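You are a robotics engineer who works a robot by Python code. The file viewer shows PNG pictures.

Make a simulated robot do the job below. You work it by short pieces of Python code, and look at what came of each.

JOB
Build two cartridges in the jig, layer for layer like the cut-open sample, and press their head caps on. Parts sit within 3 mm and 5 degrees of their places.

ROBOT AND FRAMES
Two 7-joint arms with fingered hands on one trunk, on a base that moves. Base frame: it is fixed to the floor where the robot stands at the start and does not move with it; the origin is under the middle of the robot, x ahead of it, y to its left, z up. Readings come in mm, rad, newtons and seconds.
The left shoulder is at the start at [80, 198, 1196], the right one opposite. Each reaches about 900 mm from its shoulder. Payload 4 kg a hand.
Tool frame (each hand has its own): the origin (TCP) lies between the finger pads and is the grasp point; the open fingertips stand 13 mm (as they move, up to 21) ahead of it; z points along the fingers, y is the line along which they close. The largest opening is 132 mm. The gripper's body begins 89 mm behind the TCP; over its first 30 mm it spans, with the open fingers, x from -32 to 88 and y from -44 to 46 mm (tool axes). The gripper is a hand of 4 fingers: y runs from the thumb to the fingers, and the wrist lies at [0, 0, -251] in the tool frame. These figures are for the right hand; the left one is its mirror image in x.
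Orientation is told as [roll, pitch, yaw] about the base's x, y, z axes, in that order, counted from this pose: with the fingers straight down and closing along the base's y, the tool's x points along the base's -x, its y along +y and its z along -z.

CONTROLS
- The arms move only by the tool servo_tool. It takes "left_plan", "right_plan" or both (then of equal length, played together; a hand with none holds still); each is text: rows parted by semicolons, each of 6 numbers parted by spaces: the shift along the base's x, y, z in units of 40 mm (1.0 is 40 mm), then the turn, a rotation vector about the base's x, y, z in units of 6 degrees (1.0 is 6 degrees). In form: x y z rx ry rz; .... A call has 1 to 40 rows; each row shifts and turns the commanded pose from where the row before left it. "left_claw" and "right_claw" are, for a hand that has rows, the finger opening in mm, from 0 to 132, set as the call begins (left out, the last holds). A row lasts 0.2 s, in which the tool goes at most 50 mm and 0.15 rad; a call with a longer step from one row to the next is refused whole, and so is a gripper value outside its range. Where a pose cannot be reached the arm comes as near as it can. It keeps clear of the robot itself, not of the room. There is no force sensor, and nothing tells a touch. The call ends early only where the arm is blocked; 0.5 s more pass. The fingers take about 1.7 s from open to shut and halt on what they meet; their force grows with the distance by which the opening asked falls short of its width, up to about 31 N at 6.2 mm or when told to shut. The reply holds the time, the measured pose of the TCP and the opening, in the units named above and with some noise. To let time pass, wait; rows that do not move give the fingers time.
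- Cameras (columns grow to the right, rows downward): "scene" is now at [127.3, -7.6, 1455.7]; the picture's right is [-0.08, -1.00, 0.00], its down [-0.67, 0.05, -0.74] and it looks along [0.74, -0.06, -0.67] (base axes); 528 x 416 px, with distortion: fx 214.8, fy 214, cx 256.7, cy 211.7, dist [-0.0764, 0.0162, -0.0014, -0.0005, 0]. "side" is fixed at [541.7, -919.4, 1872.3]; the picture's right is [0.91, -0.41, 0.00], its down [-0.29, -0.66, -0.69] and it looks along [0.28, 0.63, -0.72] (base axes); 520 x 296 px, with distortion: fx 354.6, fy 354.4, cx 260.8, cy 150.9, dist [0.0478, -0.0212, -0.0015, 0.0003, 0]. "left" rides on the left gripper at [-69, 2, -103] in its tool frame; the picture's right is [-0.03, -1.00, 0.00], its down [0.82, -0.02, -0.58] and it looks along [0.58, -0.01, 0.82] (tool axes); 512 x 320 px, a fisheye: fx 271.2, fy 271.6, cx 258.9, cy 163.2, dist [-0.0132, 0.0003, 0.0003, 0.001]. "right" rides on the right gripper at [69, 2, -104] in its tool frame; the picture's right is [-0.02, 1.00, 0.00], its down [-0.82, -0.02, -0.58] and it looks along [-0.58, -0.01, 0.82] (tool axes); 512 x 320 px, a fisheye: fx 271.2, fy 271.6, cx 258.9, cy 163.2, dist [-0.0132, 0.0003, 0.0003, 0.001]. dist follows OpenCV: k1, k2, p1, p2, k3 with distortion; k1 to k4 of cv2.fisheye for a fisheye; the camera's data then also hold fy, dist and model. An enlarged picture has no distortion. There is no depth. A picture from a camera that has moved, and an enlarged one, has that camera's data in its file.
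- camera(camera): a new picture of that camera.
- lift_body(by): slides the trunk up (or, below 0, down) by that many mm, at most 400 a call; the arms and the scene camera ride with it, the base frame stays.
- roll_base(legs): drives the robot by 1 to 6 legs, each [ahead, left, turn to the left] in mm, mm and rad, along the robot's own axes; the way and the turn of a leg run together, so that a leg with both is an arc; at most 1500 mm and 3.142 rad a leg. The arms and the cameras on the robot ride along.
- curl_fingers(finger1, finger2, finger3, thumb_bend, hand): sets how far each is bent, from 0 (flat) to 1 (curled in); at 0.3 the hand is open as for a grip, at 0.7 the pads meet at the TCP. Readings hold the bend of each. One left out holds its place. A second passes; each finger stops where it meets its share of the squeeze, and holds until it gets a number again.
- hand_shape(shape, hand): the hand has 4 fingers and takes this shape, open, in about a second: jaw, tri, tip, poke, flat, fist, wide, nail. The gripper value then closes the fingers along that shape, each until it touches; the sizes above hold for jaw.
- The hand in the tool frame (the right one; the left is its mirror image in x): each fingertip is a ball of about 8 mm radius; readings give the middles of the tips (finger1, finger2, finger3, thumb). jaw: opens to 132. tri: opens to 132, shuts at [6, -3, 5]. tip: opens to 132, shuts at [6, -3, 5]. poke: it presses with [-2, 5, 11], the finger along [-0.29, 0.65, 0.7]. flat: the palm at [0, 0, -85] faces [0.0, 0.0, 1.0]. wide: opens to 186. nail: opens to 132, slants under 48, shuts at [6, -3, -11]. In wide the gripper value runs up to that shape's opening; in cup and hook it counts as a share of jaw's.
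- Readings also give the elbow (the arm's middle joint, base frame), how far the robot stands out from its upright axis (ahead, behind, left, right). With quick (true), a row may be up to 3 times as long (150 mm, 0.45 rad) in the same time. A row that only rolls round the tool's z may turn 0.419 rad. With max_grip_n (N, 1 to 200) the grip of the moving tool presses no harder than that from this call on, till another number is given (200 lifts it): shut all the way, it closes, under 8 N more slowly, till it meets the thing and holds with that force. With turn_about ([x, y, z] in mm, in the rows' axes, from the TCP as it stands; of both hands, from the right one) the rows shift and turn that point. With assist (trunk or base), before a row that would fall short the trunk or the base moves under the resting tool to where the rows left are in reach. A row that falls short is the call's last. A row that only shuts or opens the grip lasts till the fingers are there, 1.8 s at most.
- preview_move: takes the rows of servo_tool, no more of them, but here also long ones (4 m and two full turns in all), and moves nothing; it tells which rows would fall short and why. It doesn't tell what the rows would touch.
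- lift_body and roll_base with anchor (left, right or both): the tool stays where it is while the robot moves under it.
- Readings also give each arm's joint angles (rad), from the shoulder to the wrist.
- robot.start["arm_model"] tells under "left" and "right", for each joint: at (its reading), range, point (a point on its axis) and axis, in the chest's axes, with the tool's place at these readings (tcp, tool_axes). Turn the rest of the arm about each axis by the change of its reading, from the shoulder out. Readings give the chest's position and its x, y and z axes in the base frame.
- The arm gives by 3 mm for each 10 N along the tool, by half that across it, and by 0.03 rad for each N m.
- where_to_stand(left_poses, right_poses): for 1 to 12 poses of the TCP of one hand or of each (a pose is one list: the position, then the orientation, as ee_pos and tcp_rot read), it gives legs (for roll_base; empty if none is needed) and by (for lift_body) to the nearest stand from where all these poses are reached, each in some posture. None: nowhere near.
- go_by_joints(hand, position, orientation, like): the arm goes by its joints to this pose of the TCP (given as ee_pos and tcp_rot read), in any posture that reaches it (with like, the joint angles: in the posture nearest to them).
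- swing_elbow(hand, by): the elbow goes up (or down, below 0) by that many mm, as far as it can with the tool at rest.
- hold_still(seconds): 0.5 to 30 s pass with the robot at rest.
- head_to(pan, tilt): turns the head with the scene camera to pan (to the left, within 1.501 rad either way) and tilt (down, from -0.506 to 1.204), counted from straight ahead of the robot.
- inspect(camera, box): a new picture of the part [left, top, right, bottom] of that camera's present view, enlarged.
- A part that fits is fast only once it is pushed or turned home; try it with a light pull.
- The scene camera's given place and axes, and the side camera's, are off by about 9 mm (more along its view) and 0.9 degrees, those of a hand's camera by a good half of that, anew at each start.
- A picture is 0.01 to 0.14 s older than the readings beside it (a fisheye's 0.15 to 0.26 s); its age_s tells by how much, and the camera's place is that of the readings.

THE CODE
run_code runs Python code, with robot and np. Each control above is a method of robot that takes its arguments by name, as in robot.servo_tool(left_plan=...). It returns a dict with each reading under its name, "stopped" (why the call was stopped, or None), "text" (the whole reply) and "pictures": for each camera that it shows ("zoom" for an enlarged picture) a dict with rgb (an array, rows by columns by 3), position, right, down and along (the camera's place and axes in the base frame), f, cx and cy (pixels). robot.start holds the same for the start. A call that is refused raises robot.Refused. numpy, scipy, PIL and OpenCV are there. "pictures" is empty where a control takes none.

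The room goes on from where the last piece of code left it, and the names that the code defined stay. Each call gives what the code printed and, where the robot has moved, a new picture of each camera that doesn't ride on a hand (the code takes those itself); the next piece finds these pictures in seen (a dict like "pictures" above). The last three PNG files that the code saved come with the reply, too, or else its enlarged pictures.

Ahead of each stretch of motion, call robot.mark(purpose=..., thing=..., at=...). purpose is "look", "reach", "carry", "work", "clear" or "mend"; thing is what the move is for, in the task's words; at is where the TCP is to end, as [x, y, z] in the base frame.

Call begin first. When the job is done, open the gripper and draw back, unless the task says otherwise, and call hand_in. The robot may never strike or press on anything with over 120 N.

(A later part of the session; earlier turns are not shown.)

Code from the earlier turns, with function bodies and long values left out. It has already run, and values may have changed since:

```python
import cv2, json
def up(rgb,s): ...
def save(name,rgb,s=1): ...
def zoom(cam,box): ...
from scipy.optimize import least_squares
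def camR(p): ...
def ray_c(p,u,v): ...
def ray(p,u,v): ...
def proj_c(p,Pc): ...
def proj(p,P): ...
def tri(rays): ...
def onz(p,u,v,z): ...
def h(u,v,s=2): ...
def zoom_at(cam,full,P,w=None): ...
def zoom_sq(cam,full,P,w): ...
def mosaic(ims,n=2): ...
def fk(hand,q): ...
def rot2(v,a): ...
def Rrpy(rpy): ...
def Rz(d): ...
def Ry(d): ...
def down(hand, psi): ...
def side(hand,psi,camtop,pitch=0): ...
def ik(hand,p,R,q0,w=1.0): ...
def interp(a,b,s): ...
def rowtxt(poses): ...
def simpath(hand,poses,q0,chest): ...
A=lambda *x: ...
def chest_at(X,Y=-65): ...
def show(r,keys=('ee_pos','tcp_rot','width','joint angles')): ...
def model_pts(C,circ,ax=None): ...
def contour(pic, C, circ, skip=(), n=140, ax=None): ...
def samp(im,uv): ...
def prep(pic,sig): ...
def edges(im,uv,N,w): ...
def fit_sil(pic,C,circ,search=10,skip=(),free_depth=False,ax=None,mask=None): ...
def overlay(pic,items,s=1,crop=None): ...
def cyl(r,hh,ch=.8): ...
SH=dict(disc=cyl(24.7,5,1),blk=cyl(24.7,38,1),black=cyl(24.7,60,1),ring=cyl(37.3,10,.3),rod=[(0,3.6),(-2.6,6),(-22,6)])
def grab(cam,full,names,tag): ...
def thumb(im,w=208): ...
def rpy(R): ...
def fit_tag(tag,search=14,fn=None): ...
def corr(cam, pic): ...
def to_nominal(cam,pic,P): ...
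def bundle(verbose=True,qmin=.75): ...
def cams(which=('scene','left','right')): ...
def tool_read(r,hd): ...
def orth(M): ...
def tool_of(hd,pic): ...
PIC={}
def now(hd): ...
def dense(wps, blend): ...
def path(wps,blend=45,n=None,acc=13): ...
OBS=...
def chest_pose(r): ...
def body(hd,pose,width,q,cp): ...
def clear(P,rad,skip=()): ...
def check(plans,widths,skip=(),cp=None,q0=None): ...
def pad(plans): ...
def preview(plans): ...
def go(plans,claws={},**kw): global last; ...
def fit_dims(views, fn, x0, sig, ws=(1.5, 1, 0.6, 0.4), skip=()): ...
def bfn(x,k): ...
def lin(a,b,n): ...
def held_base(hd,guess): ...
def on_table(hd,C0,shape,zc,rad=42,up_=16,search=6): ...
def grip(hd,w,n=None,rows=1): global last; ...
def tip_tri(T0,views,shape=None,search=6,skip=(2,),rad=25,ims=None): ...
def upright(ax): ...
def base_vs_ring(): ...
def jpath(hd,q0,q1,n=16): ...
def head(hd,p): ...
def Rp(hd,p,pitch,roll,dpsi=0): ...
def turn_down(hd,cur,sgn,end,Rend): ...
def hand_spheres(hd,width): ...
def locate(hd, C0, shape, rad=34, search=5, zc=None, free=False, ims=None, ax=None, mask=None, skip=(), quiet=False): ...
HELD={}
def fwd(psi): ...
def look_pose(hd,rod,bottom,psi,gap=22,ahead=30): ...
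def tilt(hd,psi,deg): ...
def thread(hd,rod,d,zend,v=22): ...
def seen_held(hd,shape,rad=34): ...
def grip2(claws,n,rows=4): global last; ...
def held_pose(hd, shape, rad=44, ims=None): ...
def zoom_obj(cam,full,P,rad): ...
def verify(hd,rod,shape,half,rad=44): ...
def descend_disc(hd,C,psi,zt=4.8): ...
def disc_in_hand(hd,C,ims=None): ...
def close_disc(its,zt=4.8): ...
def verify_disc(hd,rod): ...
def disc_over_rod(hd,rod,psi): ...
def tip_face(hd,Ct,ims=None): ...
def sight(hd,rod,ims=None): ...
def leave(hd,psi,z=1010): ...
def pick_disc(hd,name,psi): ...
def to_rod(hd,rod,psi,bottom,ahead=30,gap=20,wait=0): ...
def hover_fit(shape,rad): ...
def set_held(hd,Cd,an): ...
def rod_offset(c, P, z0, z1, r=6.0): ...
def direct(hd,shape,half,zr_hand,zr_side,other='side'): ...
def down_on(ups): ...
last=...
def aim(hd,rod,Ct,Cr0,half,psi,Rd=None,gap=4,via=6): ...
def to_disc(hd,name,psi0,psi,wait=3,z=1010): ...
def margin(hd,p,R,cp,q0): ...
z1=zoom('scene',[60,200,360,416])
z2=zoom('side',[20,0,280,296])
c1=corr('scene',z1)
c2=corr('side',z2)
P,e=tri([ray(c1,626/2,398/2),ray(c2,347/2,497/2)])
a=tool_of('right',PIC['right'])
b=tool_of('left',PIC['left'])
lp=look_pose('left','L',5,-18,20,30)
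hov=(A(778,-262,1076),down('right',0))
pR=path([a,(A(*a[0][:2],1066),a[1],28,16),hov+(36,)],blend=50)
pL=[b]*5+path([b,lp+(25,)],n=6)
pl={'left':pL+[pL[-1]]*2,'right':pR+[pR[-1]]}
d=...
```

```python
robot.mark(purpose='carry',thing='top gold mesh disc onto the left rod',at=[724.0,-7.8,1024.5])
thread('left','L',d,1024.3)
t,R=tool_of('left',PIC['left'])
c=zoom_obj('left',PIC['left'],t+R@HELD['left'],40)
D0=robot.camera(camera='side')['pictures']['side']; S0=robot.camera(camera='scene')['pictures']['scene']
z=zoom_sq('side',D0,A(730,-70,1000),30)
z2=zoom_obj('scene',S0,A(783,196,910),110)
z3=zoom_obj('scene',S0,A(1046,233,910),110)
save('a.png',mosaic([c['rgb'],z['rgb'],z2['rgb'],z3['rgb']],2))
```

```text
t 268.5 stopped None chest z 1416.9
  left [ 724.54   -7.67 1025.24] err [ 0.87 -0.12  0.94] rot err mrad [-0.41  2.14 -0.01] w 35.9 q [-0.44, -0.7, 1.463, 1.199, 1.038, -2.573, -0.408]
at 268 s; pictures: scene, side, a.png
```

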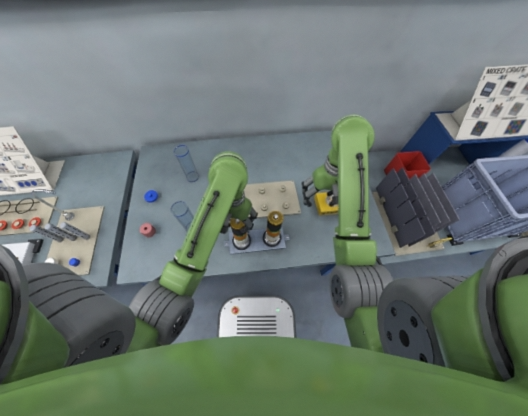

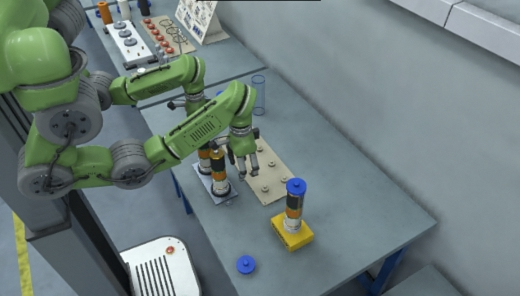

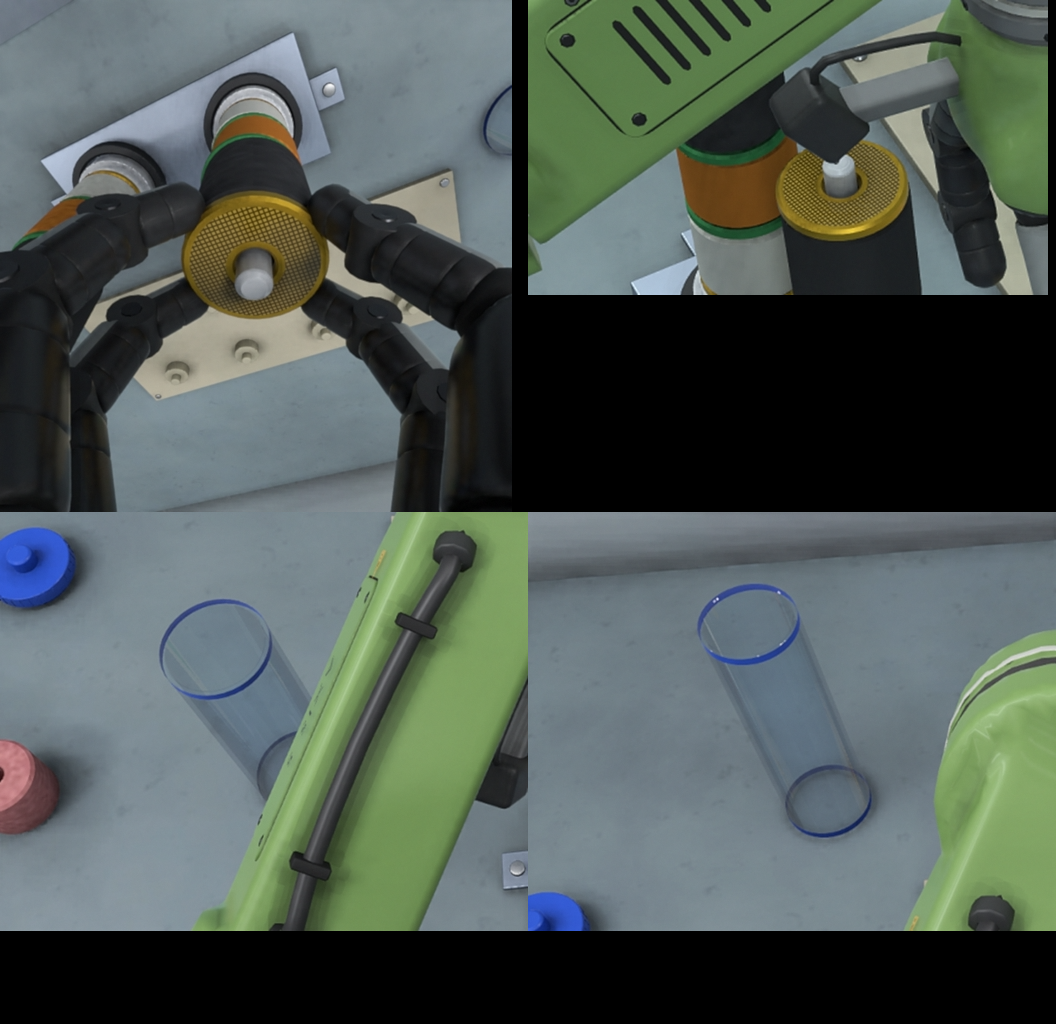

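```python
robot.mark(purpose='clear',thing='top gold mesh disc on the left rod',at=[745,-8,1072])
grip('left',52)
a=now('left')
pL=path([a,(A(*a[0][:2],1062),a[1],28,14),(A(752,-8,1072),down('left',-24),30)])
pl={'left':pL}
check(pl,{'left':66},skip=('stackL',))
if preview(pl):
    go(pl)
    print(last['robot x, y, heading'])
    x,y,h=last['robot x, y, heading']
    dv=Rz(-np.degrees(h))@A(378-x,238-y,0)
    robot.mark(purpose='reach',thing='clear shell',at=[784,295,1072])
    last=robot.roll_base(legs=[[float(dv[0]),float(dv[1]),float(-h)]],anchor='right')
    show(last)
```

```text
grip left dt 1.1 w 51.6 [[-17.6, 33.1, 6.1], [18.1, 32.9, 5.4], [17.3, -32.5, 5.0], [-18.6, -32.5, 5.3]] None
left 4 rows; ik err 0.0 clear (28, 'rodL', 6, 'row', 3) q [-0.4  -0.6   1.63  0.99  1.17 -2.73 -0.41]
arm to arm 133 row 4
every row is in reach
t 270.9 stopped None chest z 1416.8
  left [ 752.58   -8.25 1071.11] err [ 0.58 -0.25 -0.89] rot err mrad [ 3.23 -1.54 -2.25] w 52.3 q [-0.408, -0.616, 1.635, 1.0, 1.161, -2.716, -0.419]
[345.6, -64.9, -0.004]
t 277.4 stopped None base [375.0, 238.9, -0.005] chest [377.9, 237.4, 1417.8]
left [783.3, 294.4, 1071.1] [-0.002, 0.0, 2.721] 52.3 [-0.408, -0.618, 1.635, 1.004, 1.159, -2.716, -0.419]
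right [778.2, -264.5, 1074.0] [0.005, 0.005, 0.004] 51.9 [0.757, -0.075, 1.257, 0.866, 1.267, -2.829, -1.07]
at 277 s; pictures: scene, side
```

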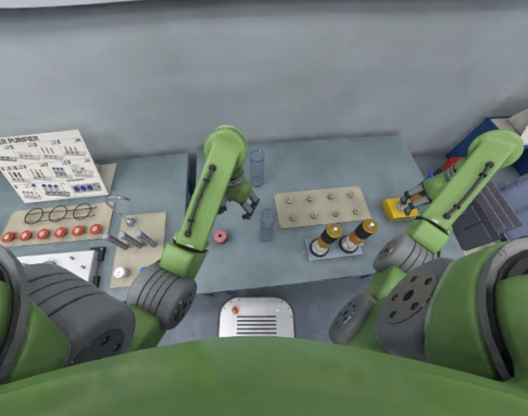

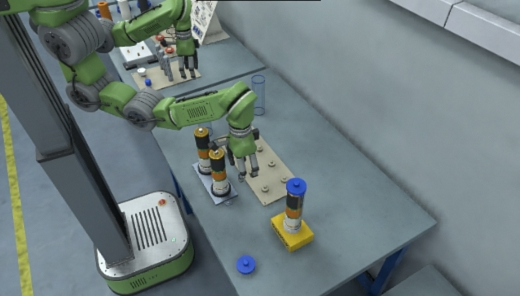

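```python
D0=robot.camera(camera='side')['pictures']['side']; S0=robot.camera(camera='scene')['pictures']['scene']
now('left'); now('right')
z1=zoom_obj('scene',S0,A(783,196,910),110)
z2=zoom_obj('left',PIC['left'],A(783,196,930),130)
z3=zoom_sq('side',D0,A(706,-441,840),16)
z4=zoom_obj('scene',S0,A(730,-67,940),130)
z5=zoom_sq('side',D0,A(889,-386,1060),20)
z6=zoom_sq('side',D0,A(889,-386,890),20)
save('a.png',mosaic([z1['rgb'],z2['rgb'],z4['rgb'],z3['rgb'],z5['rgb'],z6['rgb']],3))
save('b.png',mosaic([PIC['left']['rgb'],PIC['right']['rgb']],2))
```

```text
at 277 s; pictures: a.png, b.png
```

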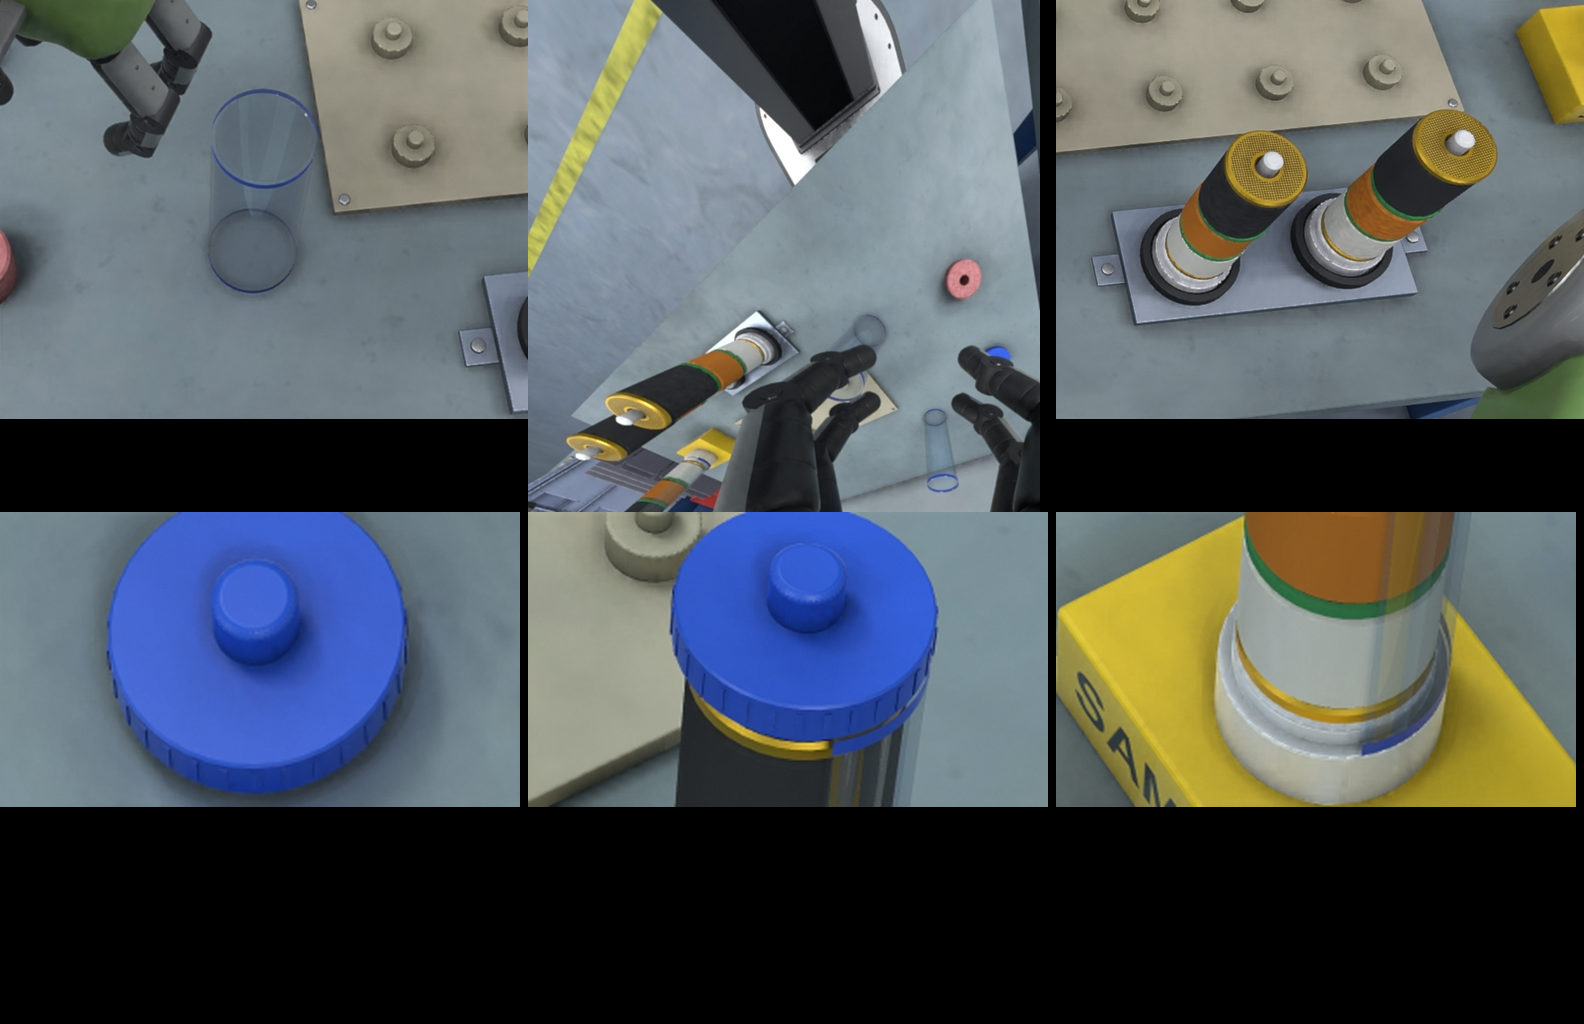

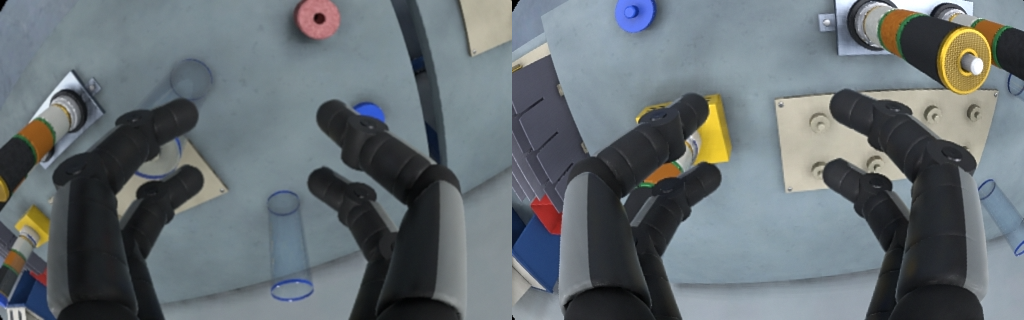

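```python
def blue(pic,sig=.7):
    lab=prep(pic,sig); return np.dstack([-lab[...,2]+.5*lab[...,1]]*3)
def circ_pts(C,r,ax=None): return model_pts(np.array(C,float),[(0,r)],ax)
def rim_meas(pic,B,C,r,ax,w,thr=3):
    uv=proj(pic,circ_pts(C,r,ax)); T=np.roll(uv,-1,0)-np.roll(uv,1,0); T/=np.linalg.norm(T,axis=1)[:,None]; N=np.stack([T[:,1],-T[:,0]],1)
    s=np.arange(-w,w+.01,.25); V=samp(B,uv[:,None]+N[:,None]*s[None,:,None])[...,0]
    H_,W_=B.shape[:2]; E=uv.copy(); ok=np.zeros(len(uv),bool)
    for i in range(len(uv)):
        if not(w<uv[i,0]<W_-w-1 and w<uv[i,1]<H_-w-1): continue
        v=V[i]; k=np.argmax(v); 
        if k<2 or k>len(s)-3: continue
        bg=max(v[:k].min(),v[k:].min())
        if v[k]-bg<thr: continue
        lv=(v[k]+bg)/2; a=k; b=k
        while a>0 and v[a-1]>lv: a-=1
        while b<len(s)-1 and v[b+1]>lv: b+=1
        ww=v[a:b+1]-lv; E[i]=uv[i]+N[i]*(s[a:b+1]@ww/ww.sum()); ok[i]=True
    return E,N,ok
def fit_rims(views,fn,x0,sig,ws=(7,4,3),thr=3):
    # views: (pic,key); fn(x,key)->(C,r,ax)
    x=np.array(x0,float); Bs=[blue(p) for p,k in views]
    for w in ws:
        data=[]
        for (p,k),B in zip(views,Bs):
            C,r,ax=fn(x,k); ppm=p['f']/np.linalg.norm(C-p['position']); E,N,ok=rim_meas(p,B,C,r,ax,max(4,w*ppm),thr); data.append((p,k,E,N,ok,ppm))
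        def f(y):
            return np.concatenate([((proj(p,circ_pts(*fn(y,k)))-E)*N).sum(1)[ok]/ppm for p,k,E,N,ok,ppm in data]+[(y-x0)/sig*.1])
        s=least_squares(f,x,loss='cauchy',f_scale=.25); x=s.x
    return x,float(np.median(abs(s.fun[:-len(x)]))),[int(d[4].sum()) for d in data]
def rim_ov(pic,items):
    im=np.ascontiguousarray(pic['rgb'].copy())
    for C,r,ax in items:
        for u,v in proj(pic,circ_pts(C,r,ax))[::3]: cv2.circle(im,(int(round(u*16)),int(round(v*16))),14,(255,0,60),-1,cv2.LINE_AA,4)
    return im
res={}; ims=[]
for nm,P in (('t1',A(783,196,0)),('t2',A(1046,233,0))):
    views=[]
    for cam,full in (('scene',S0),('side',D0)):
        for k,z in (('top',996),('bot',825)):
            if nm=='t1' and cam=='side' and k=='top': continue
            views.append((corr(cam,zoom_obj(cam,full,P+[0,0,z],40)),k))
    fn=lambda x,k:(A(x[0],x[1],x[2] if k=='top' else x[3]),x[4],None)
    x,e,n=fit_rims(views,fn,[P[0],P[1],996,825,29],np.array([5,5,5,1,2])); print(nm,x,e,n); res[nm]=x
    ims+=[rim_ov(p,[fn(x,k)]) for p,k in views]
save('a.png',mosaic(ims,4))
```

```text
t1 [784.73 196.81 996.99 824.77  29.04] 0.0832745703684853 [91, 62, 40]
t2 [1047.01  232.18  998.45  825.64   28.98] 0.05933754931543059 [94, 86, 96, 69]
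at 277 s; pictures: none, as the robot has not moved
```

```python
save('b.png',mosaic(ims[:6],3))
zs=[zoom_obj('side',D0,A(706,-441,840),40),zoom_obj('right',PIC['right'],A(706,-441,840),40),zoom_obj('scene',S0,A(889,-386,1060),45)]
save('c.png',mosaic([z['rgb'] for z in zs],3))
```

```text
at 277 s; pictures: b.png, c.png
```

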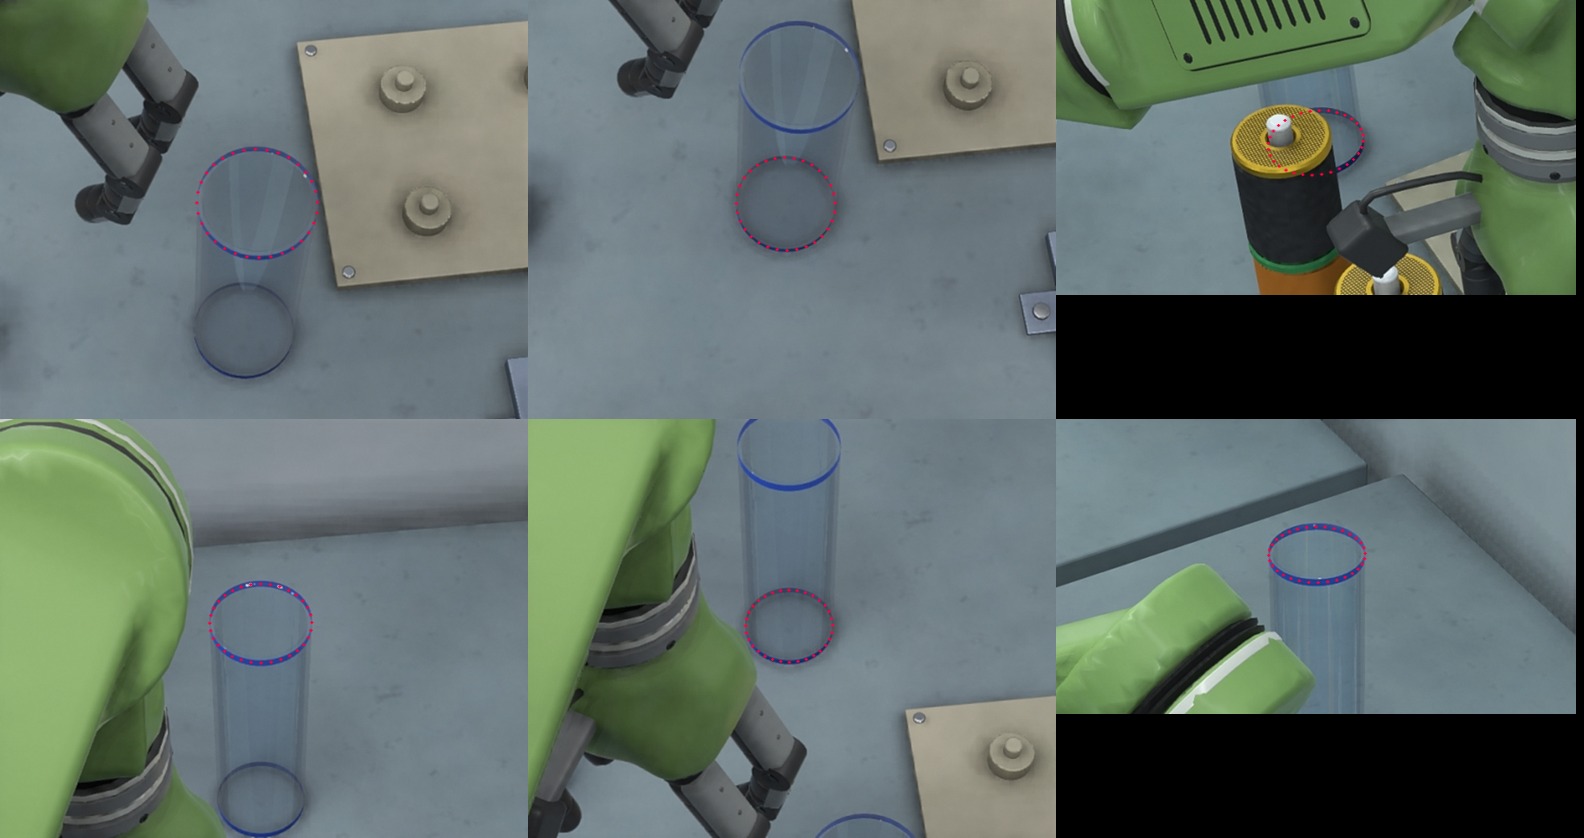

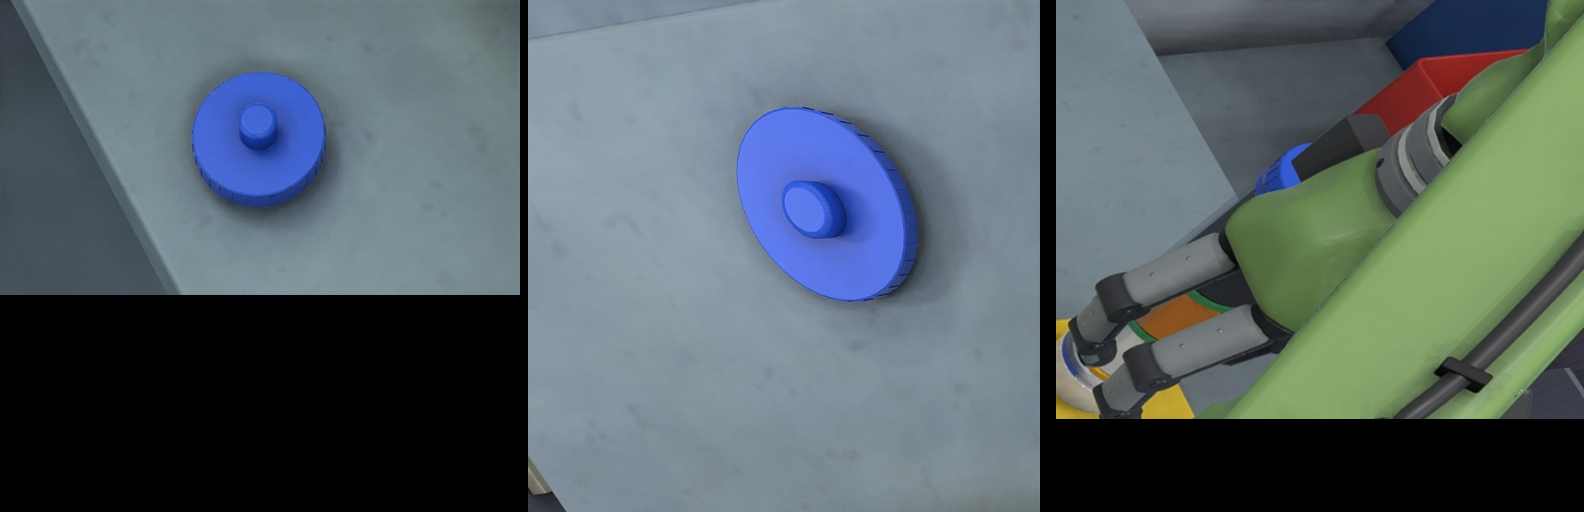

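```python
cS=corr('side',zoom_sq('side',D0,A(706,-441,840),22)); cH=corr('right',zs[1])
# x,y, flange top z, flange thickness, radius
fl=lambda x:[(0,x[4]-.7),(-.7,x[4]),(-x[3],x[4])]
x,e=fit_dims([(cS,0),(cH,1)],lambda x,k:(A(x[0]+(x[5] if k else 0),x[1]+(x[6] if k else 0),x[2]),fl(x)),[706,-441,843,11,30.5,0,0],np.array([3,3,3,3,2,1,1]),ws=(3,2,1.5,1,.6,.4)); print(x,e)
kn=lambda y:[(0,y[3]-1.5),(-1.5,y[3]),(-y[4],y[3])]
y,e=fit_dims([(cS,0),(cH,1)],lambda y,k:(A(x[0]+(x[5] if k else 0),x[1]+(x[6] if k else 0),y[2]),kn(y)),[0,0,856,9,13],np.array([3,3,3,2,3]),ws=(3,2,1.5,1,.6,.4)); print(y,e)
save('a.png',mosaic([overlay(c,[(A(x[0]+k*x[5],x[1]+k*x[6],x[2]),fl(x)),(A(x[0]+k*x[5],x[1]+k*x[6],x[2]),fl(x)[:1]),(A(x[0]+k*x[5],x[1]+k*x[6],y[2]),kn(y))]) for k,c in enumerate((cS,cH))],2),1.5)
CAPR=A(*x[:3])
```

```text
[ 703.2  -448.42  865.99   15.72   28.27    3.46   16.77] 0.07111699892962713
[  0.     0.   859.4    8.18  16.7 ] 0.23915714356671394
at 277 s; pictures: a.png
```

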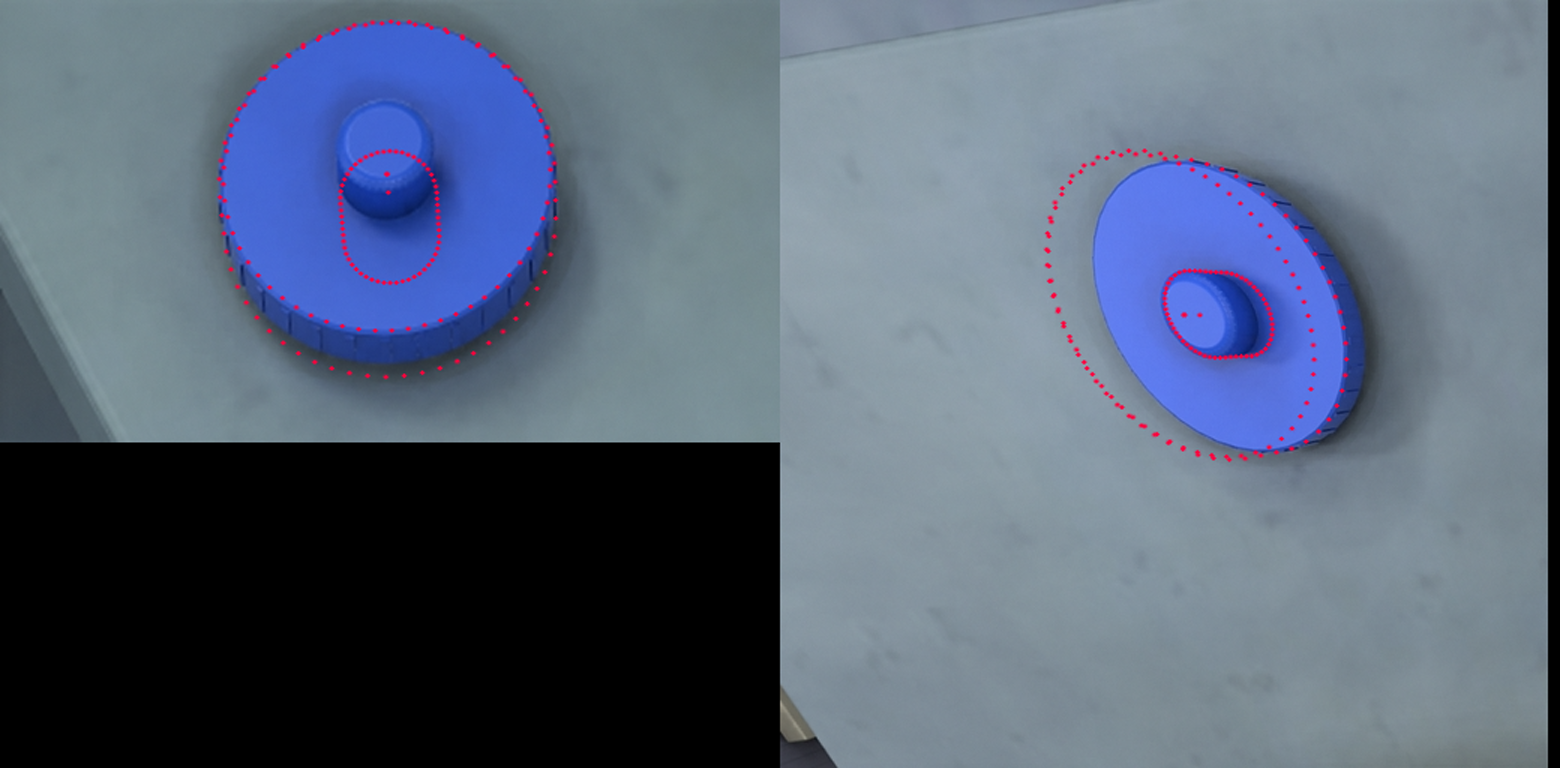

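```python
def bpic(pic):
    r=pic['rgb'].astype(float); v=(r[...,2]-.5*(r[...,0]+r[...,1]))/(r[...,2]+12)
    p=dict(pic); p['rgb']=np.dstack([(np.clip((v-.15)/.22,0,1)*220).astype(np.uint8)]*3); return p
rays=[]
for c in (cS,cH):
    C,q,dr=fit_sil(bpic(c),A(706,-441,842),[(0,29.8),(-.7,30.5),(-10,30.5)],12); print(C,q,dr); rays.append((c['position'],(C-c['position'])/np.linalg.norm(C-c['position'])))
P,e=tri(rays); print(P,e)
x,e=fit_dims([(bpic(cS),0),(bpic(cH),1)],lambda x,k:(A(x[0]+(x[5] if k else 0),x[1]+(x[6] if k else 0),x[2]),fl(x)),[P[0],P[1],P[2],10,30.5,0,0],np.array([3,3,3,3,2,.2,.2]),ws=(2,1.5,1,.6,.4)); print(x,e)
y,e=fit_dims([(cS,0),(cH,1)],lambda y,k:(A(x[0]+(x[5] if k else 0),x[1]+(x[6] if k else 0),y[2]),kn(y)),[0,0,x[2]+14,9,14],np.array([3,3,3,2,3]),ws=(2,1.5,1,.6,.4)); print(y,e)
save('a.png',mosaic([overlay(c,[(A(x[0]+k*x[5],x[1]+k*x[6],x[2]),fl(x)),(A(x[0]+k*x[5],x[1]+k*x[6],x[2]),fl(x)[:1]),(A(x[0]+k*x[5],x[1]+k*x[6],y[2]),kn(y))]) for k,c in enumerate((cS,cH))],2),1.5)
CAPR=A(*x[:3])
```

```text
[ 706.58 -437.98  843.51] 0 9
[ 706.71 -436.53  839.64] 0.3357142857142857 -0.6059405543681474
[ 706.92 -436.34  840.1 ] [0.20711638532433838, 0.2071163853241297]
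[ 707.44 -435.98  839.74   11.28   29.24   -0.74   -0.74] 0.0675611313956056
[  0.     0.   851.44   8.42  11.96] 0.11105780097157786
at 277 s; pictures: a.png
```

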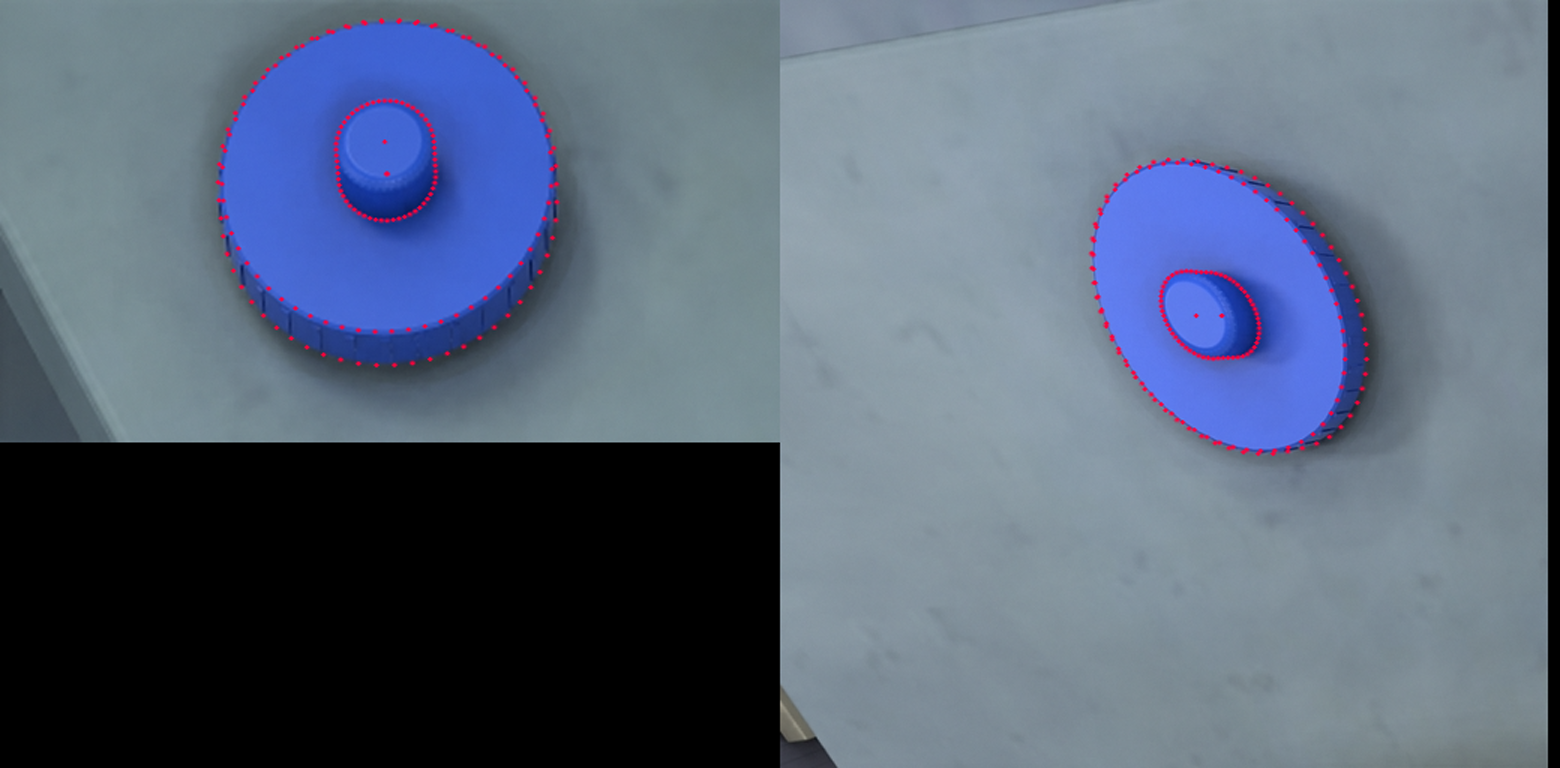

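```python
CAPR=A(707,-436.3,840); T1=A(784.7,196.8,997.4); T2=A(1047,232.2,997.4)
OBS['capR']=(707,-436.3,30,852); OBS['stackL']=(724.8,-7.8,26,1024); OBS['stackR']=(736.8,-127.6,26,1024)
a=now('left'); b=now('right')
hl=(A(*T1[:2],1030),down('left',-45)); hr=(A(*CAPR[:2],890),down('right',-52))
pR=path([b,(A(716,-410,1010),down('right',-42),42,70),hr+(34,)],blend=70)
pL=path([a,(A(*T1[:2],1052)+[0,15,0],down('left',-42),30,25),hl+(18,)],n=len(pR)-1)
pl={'left':pL+[pL[-1]]*2,'right':pR+[pR[-1]]*2}
check(pl,{'left':68,'right':68})
if preview(pl):
    robot.mark(purpose='reach',thing='clear shell and head cap',at=[float(v) for v in hl[0]])
    go(pl,{'left':68,'right':68})
    save('a.png',mosaic([PIC['left']['rgb'],PIC['right']['rgb']],2),1.5)
```

```text
left 13 rows; ik err 0.0 clear (19, 't1', 6, 'row', 11) q [-0.62 -0.3   1.29  0.97  1.06 -2.59 -0.68]
right 13 rows; ik err 0.0 clear (27, 'capR', 0, 'row', 11) q [ 1.08  0.53  0.34  0.66  0.58 -1.85 -1.16]
arm to arm 237 row 0
every row is in reach
t 280.9 stopped None chest z 1413.9
  left [ 783.82  198.17 1030.22] err [-0.88  1.37  0.22] rot err mrad [ 2.3  -0.69  3.24] w 68.3 q [-0.623, -0.337, 1.361, 0.929, 1.023, -2.552, -0.705]
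  right [ 708.24 -434.99  891.18] err [1.24 1.31 1.18] rot err mrad [-1.44  2.5   3.02] w 67.8 q [1.08, 0.464, 0.504, 0.541, 0.571, -1.822, -1.175]
at 281 s; pictures: scene, side, a.png
```

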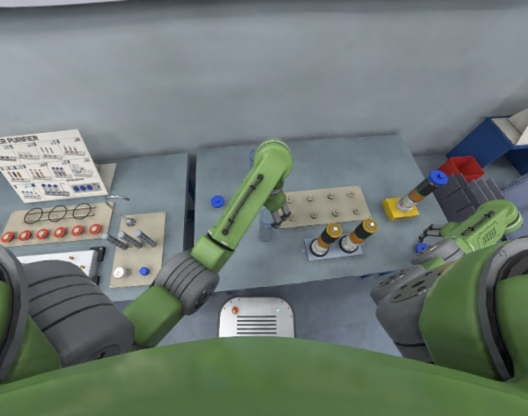

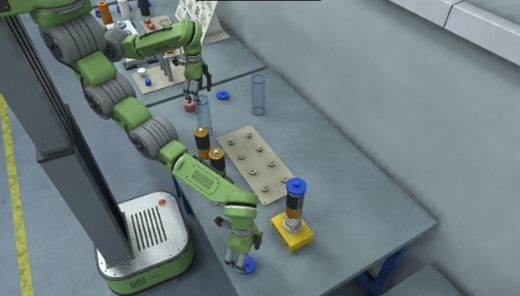

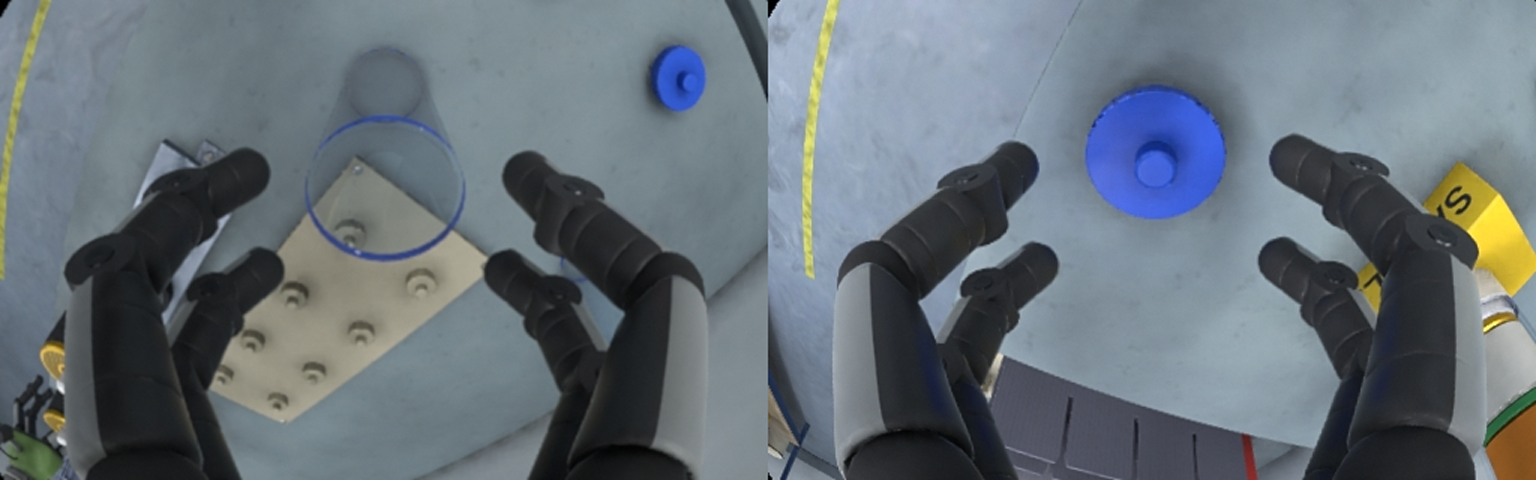

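```python
LS=172.6
def shell_fit(hd,Ttop,ax0=A(0,0,1),ims=None,free_ax=True,ws=(4,2.5,2),r=29.1):
    t,R=tool_of(hd,PIC[hd]); Bt=Ttop-LS*ax0
    v=[(corr(hd,zoom_obj(hd,PIC[hd],Ttop,38)),0),(corr(hd,zoom_obj(hd,PIC[hd],Bt,38)),1)]
    def fn(x,k):
        an=ax0+A(x[3],x[4],0); an/=np.linalg.norm(an); return (Ttop+x[:3]-k*LS*an,r,an)
    x,e,n=fit_rims(v,fn,np.zeros(5),np.array([3,3,3]+[.05 if free_ax else 1e-5]*2),ws=ws,thr=2)
    T,_,an=fn(x,0); B=fn(x,1)[0]
    print('  shell top',T,'bottom',B,'axis deg',np.degrees(an[:2]),'in tool',R.T@(T-t),'e %.2f'%e,n)
    if ims is not None: ims+=[rim_ov(p,[fn(x,k)]) for p,k in v]
    return T,B,an
SH['cap']=[(0,28.4),(-.7,29.1),(-10,29.1)]; SH['knob']=[(12,7),(10.5,8.4),(0,8.4)]
def cap_fit(hd,C0,free=True,ims=None,search=5,ax=None):
    t,R=tool_of(hd,PIC[hd]); c=corr(hd,zoom_obj(hd,PIC[hd],C0,38)); b=bpic(c)
    C,q,dr=fit_sil(b,C0,SH['cap'],search,ax=ax)
    Cl=c['position']+(C-c['position'])*(C0[2]-c['position'][2])/(C[2]-c['position'][2])
    Cf,q2,_=fit_sil(b,C,SH['cap'],0,free_depth=True,ax=ax)
    print('  cap level',Cl,'dr %.2f'%dr,'free',Cf,'q %.2f %.2f'%(q,q2),'in tool',R.T@(Cl-t),R.T@(Cf-t))
    C=Cf if free else Cl
    if ims is not None: ims.append(overlay(c,[(C,SH['cap'],(),ax),(C,SH['knob'],(),ax)]))
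    return C
ims=[]
T,B,an=shell_fit('left',T1,ims=ims); T,B,an=shell_fit('left',T1,free_ax=False)
Cc=cap_fit('right',CAPR,False,ims)
save('a.png',mosaic(ims,3))
```

```text
shell top [785.19 196.37 999.46] bottom [785.02 196.02 826.86] axis deg [0.05 0.12] in tool [ 2.27  0.37 30.77] e 0.04 [95, 66]
  shell top [785.16 196.22 999.38] bottom [785.16 196.21 826.78] axis deg [0. 0.] in tool [ 2.37  0.5  30.84] e 0.10 [94, 65]
  cap level [ 708.41 -434.92  840.  ] dr 0.28 free [ 708.03 -434.41  841.62] q 0.99 1.00 in tool [-0.07  0.33 51.18] [ 0.56  0.34 49.56]
at 281 s; pictures: a.png
```

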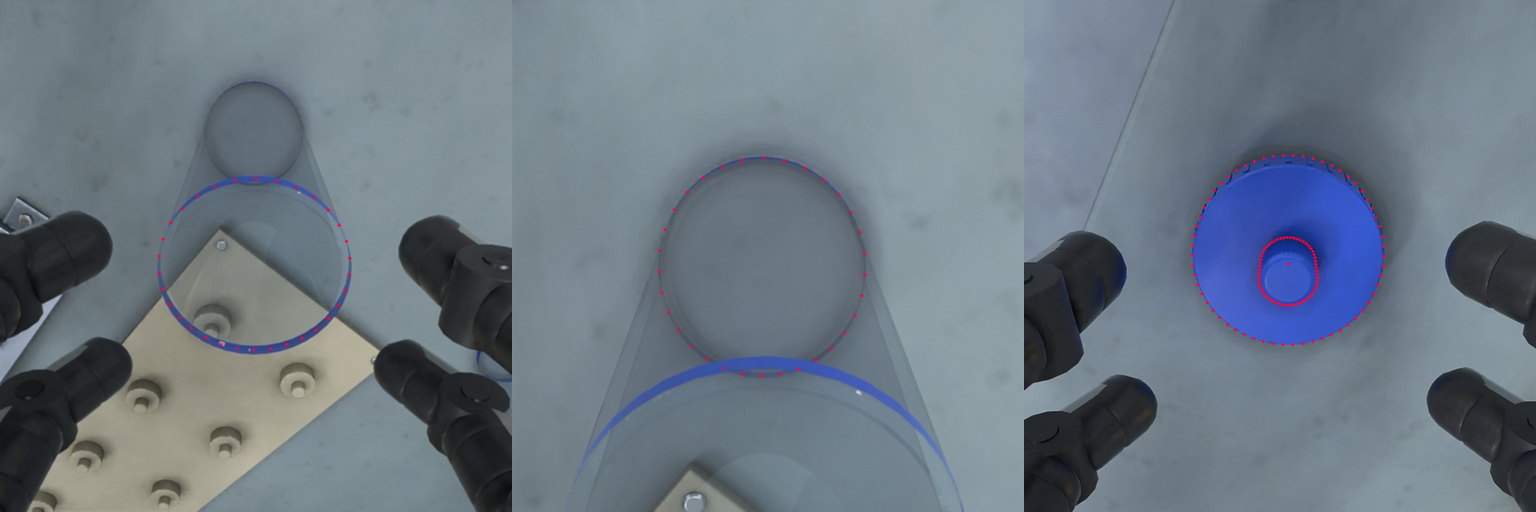

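```python
T,B,an=shell_fit('left',T1,free_ax=False,r=29.25)
a=tool_of('left',PIC['left']); b=tool_of('right',PIC['right'])
gl=(A(T[0],T[1],T[2]-27),down('left',-45)); gr=(A(Cc[0],Cc[1],841.8),down('right',-52))
pL=path([a,(A(T[0],T[1],1014),gl[1],16,6),gl+(16,)]); pR=path([b,(A(Cc[0],Cc[1],862),gr[1],18,6),gr+(10,)],n=len(pL)-1)
pl={'left':pL+[pL[-1]]*1,'right':pR+[pR[-1]]*1}
if preview(pl):
    robot.mark(purpose='reach',thing='clear shell and head cap',at=[float(v) for v in gl[0]])
    go(pl)
    ims=[]
    T,B,an=shell_fit('left',T,ims=ims,r=29.25); Cc=cap_fit('right',Cc,True,ims)
    save('a.png',mosaic(ims,3))
```

```text
shell top [785.38 196.07 998.83] bottom [785.38 196.06 826.23] axis deg [0. 0.] in tool [ 2.62  0.46 31.39] e 0.08 [95, 65]
every row is in reach
t 282.4 stopped None chest z 1413.9
  left [785.94 196.09 969.8 ] err [ 0.56  0.02 -2.03] rot err mrad [-5.17  1.09 -7.06] w 68.3 q [-0.621, -0.283, 1.141, 0.991, 0.876, -2.344, -0.866]
  right [ 708.17 -433.89  840.74] err [-0.24  1.03 -1.06] rot err mrad [-0.45  2.17  3.  ] w 67.8 q [1.077, 0.592, 0.297, 0.457, 0.475, -1.604, -1.267]
  shell top [784.3  197.26 998.2 ] bottom [784.26 196.92 825.6 ] axis deg [0.01 0.11] in tool [ -1.9    0.47 -28.41] e 0.12 [96, 83]
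  cap level [ 706.55 -434.26  840.  ] dr 0.38 free [ 706.26 -433.86  841.01] q 1.00 1.00 in tool [ 0.71 -1.5   0.74] [ 1.2  -1.48 -0.26]
at 282 s; pictures: scene, side, a.png
```

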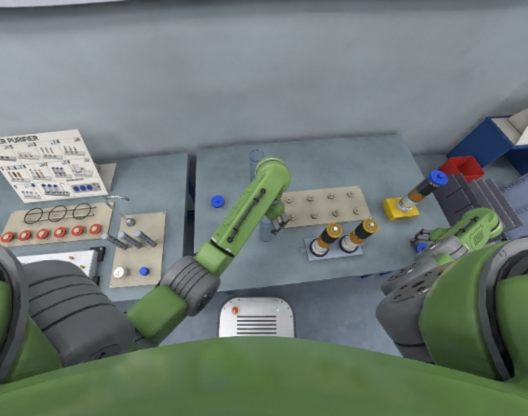

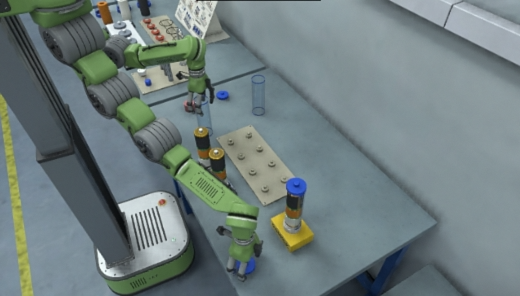

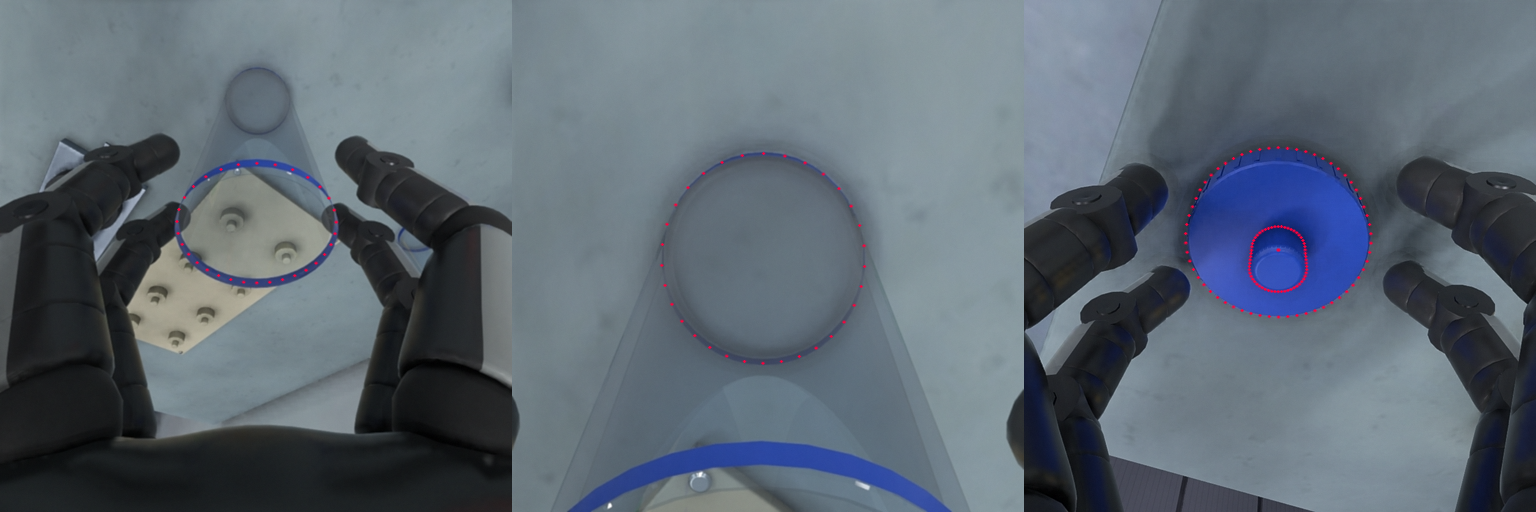

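```python
a=tool_of('left',PIC['left']); b=tool_of('right',PIC['right'])
a2=(A(T[0],T[1],a[0][2]),a[1]); b2=(A(Cc[0]+.2,Cc[1]-.3,b[0][2]+.5),b[1])
robot.mark(purpose='reach',thing='clear shell and head cap',at=[float(v) for v in a2[0]])
go({'left':[a]+[a2]*5,'right':[b]+[b2]*5},{'left':30,'right':30},max_grip_n=10)
print(last['left_fingertips'],last['right_fingertips'])
ims=[]
T,B,an=shell_fit('left',T,ims=ims,r=29.25); Cc=cap_fit('right',Cc,True,ims)
save('a.png',mosaic(ims,3))
```

```text
t 283.7 stopped None chest z 1413.9
  left [785.11 196.5  970.03] err [ 0.81 -0.76  0.24] rot err mrad [2.63 0.71 0.9 ] w 43.5 q [-0.621, -0.293, 1.147, 0.998, 0.878, -2.347, -0.864]
  right [ 706.14 -434.07  842.16] err [-0.32  0.1   0.92] rot err mrad [-1.49 -0.94 -0.5 ] w 42.8 q [1.08, 0.585, 0.305, 0.461, 0.478, -1.611, -1.267]
[[-18.5, 28.2, 5.3], [17.8, 28.8, 4.9], [18.3, -30.0, 5.4], [-18.9, -27.9, 5.0]] [[17.8, 26.8, 3.2], [-18.3, 29.9, 4.9], [-18.3, -29.4, 5.9], [19.1, -27.0, 3.8]]
  shell top [785.42 195.68 998.7 ] bottom [785.84 195.65 826.1 ] axis deg [-0.14  0.01] in tool [  0.81   0.44 -28.66] e 0.11 [96, 85]
  cap level [ 706.41 -434.38  841.01] dr 0.21 free [ 705.96 -433.8   842.26] q 0.80 0.79 in tool [-0.41  0.02  1.15] [ 0.32  0.02 -0.11]
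at 284 s; pictures: scene, side, a.png
```

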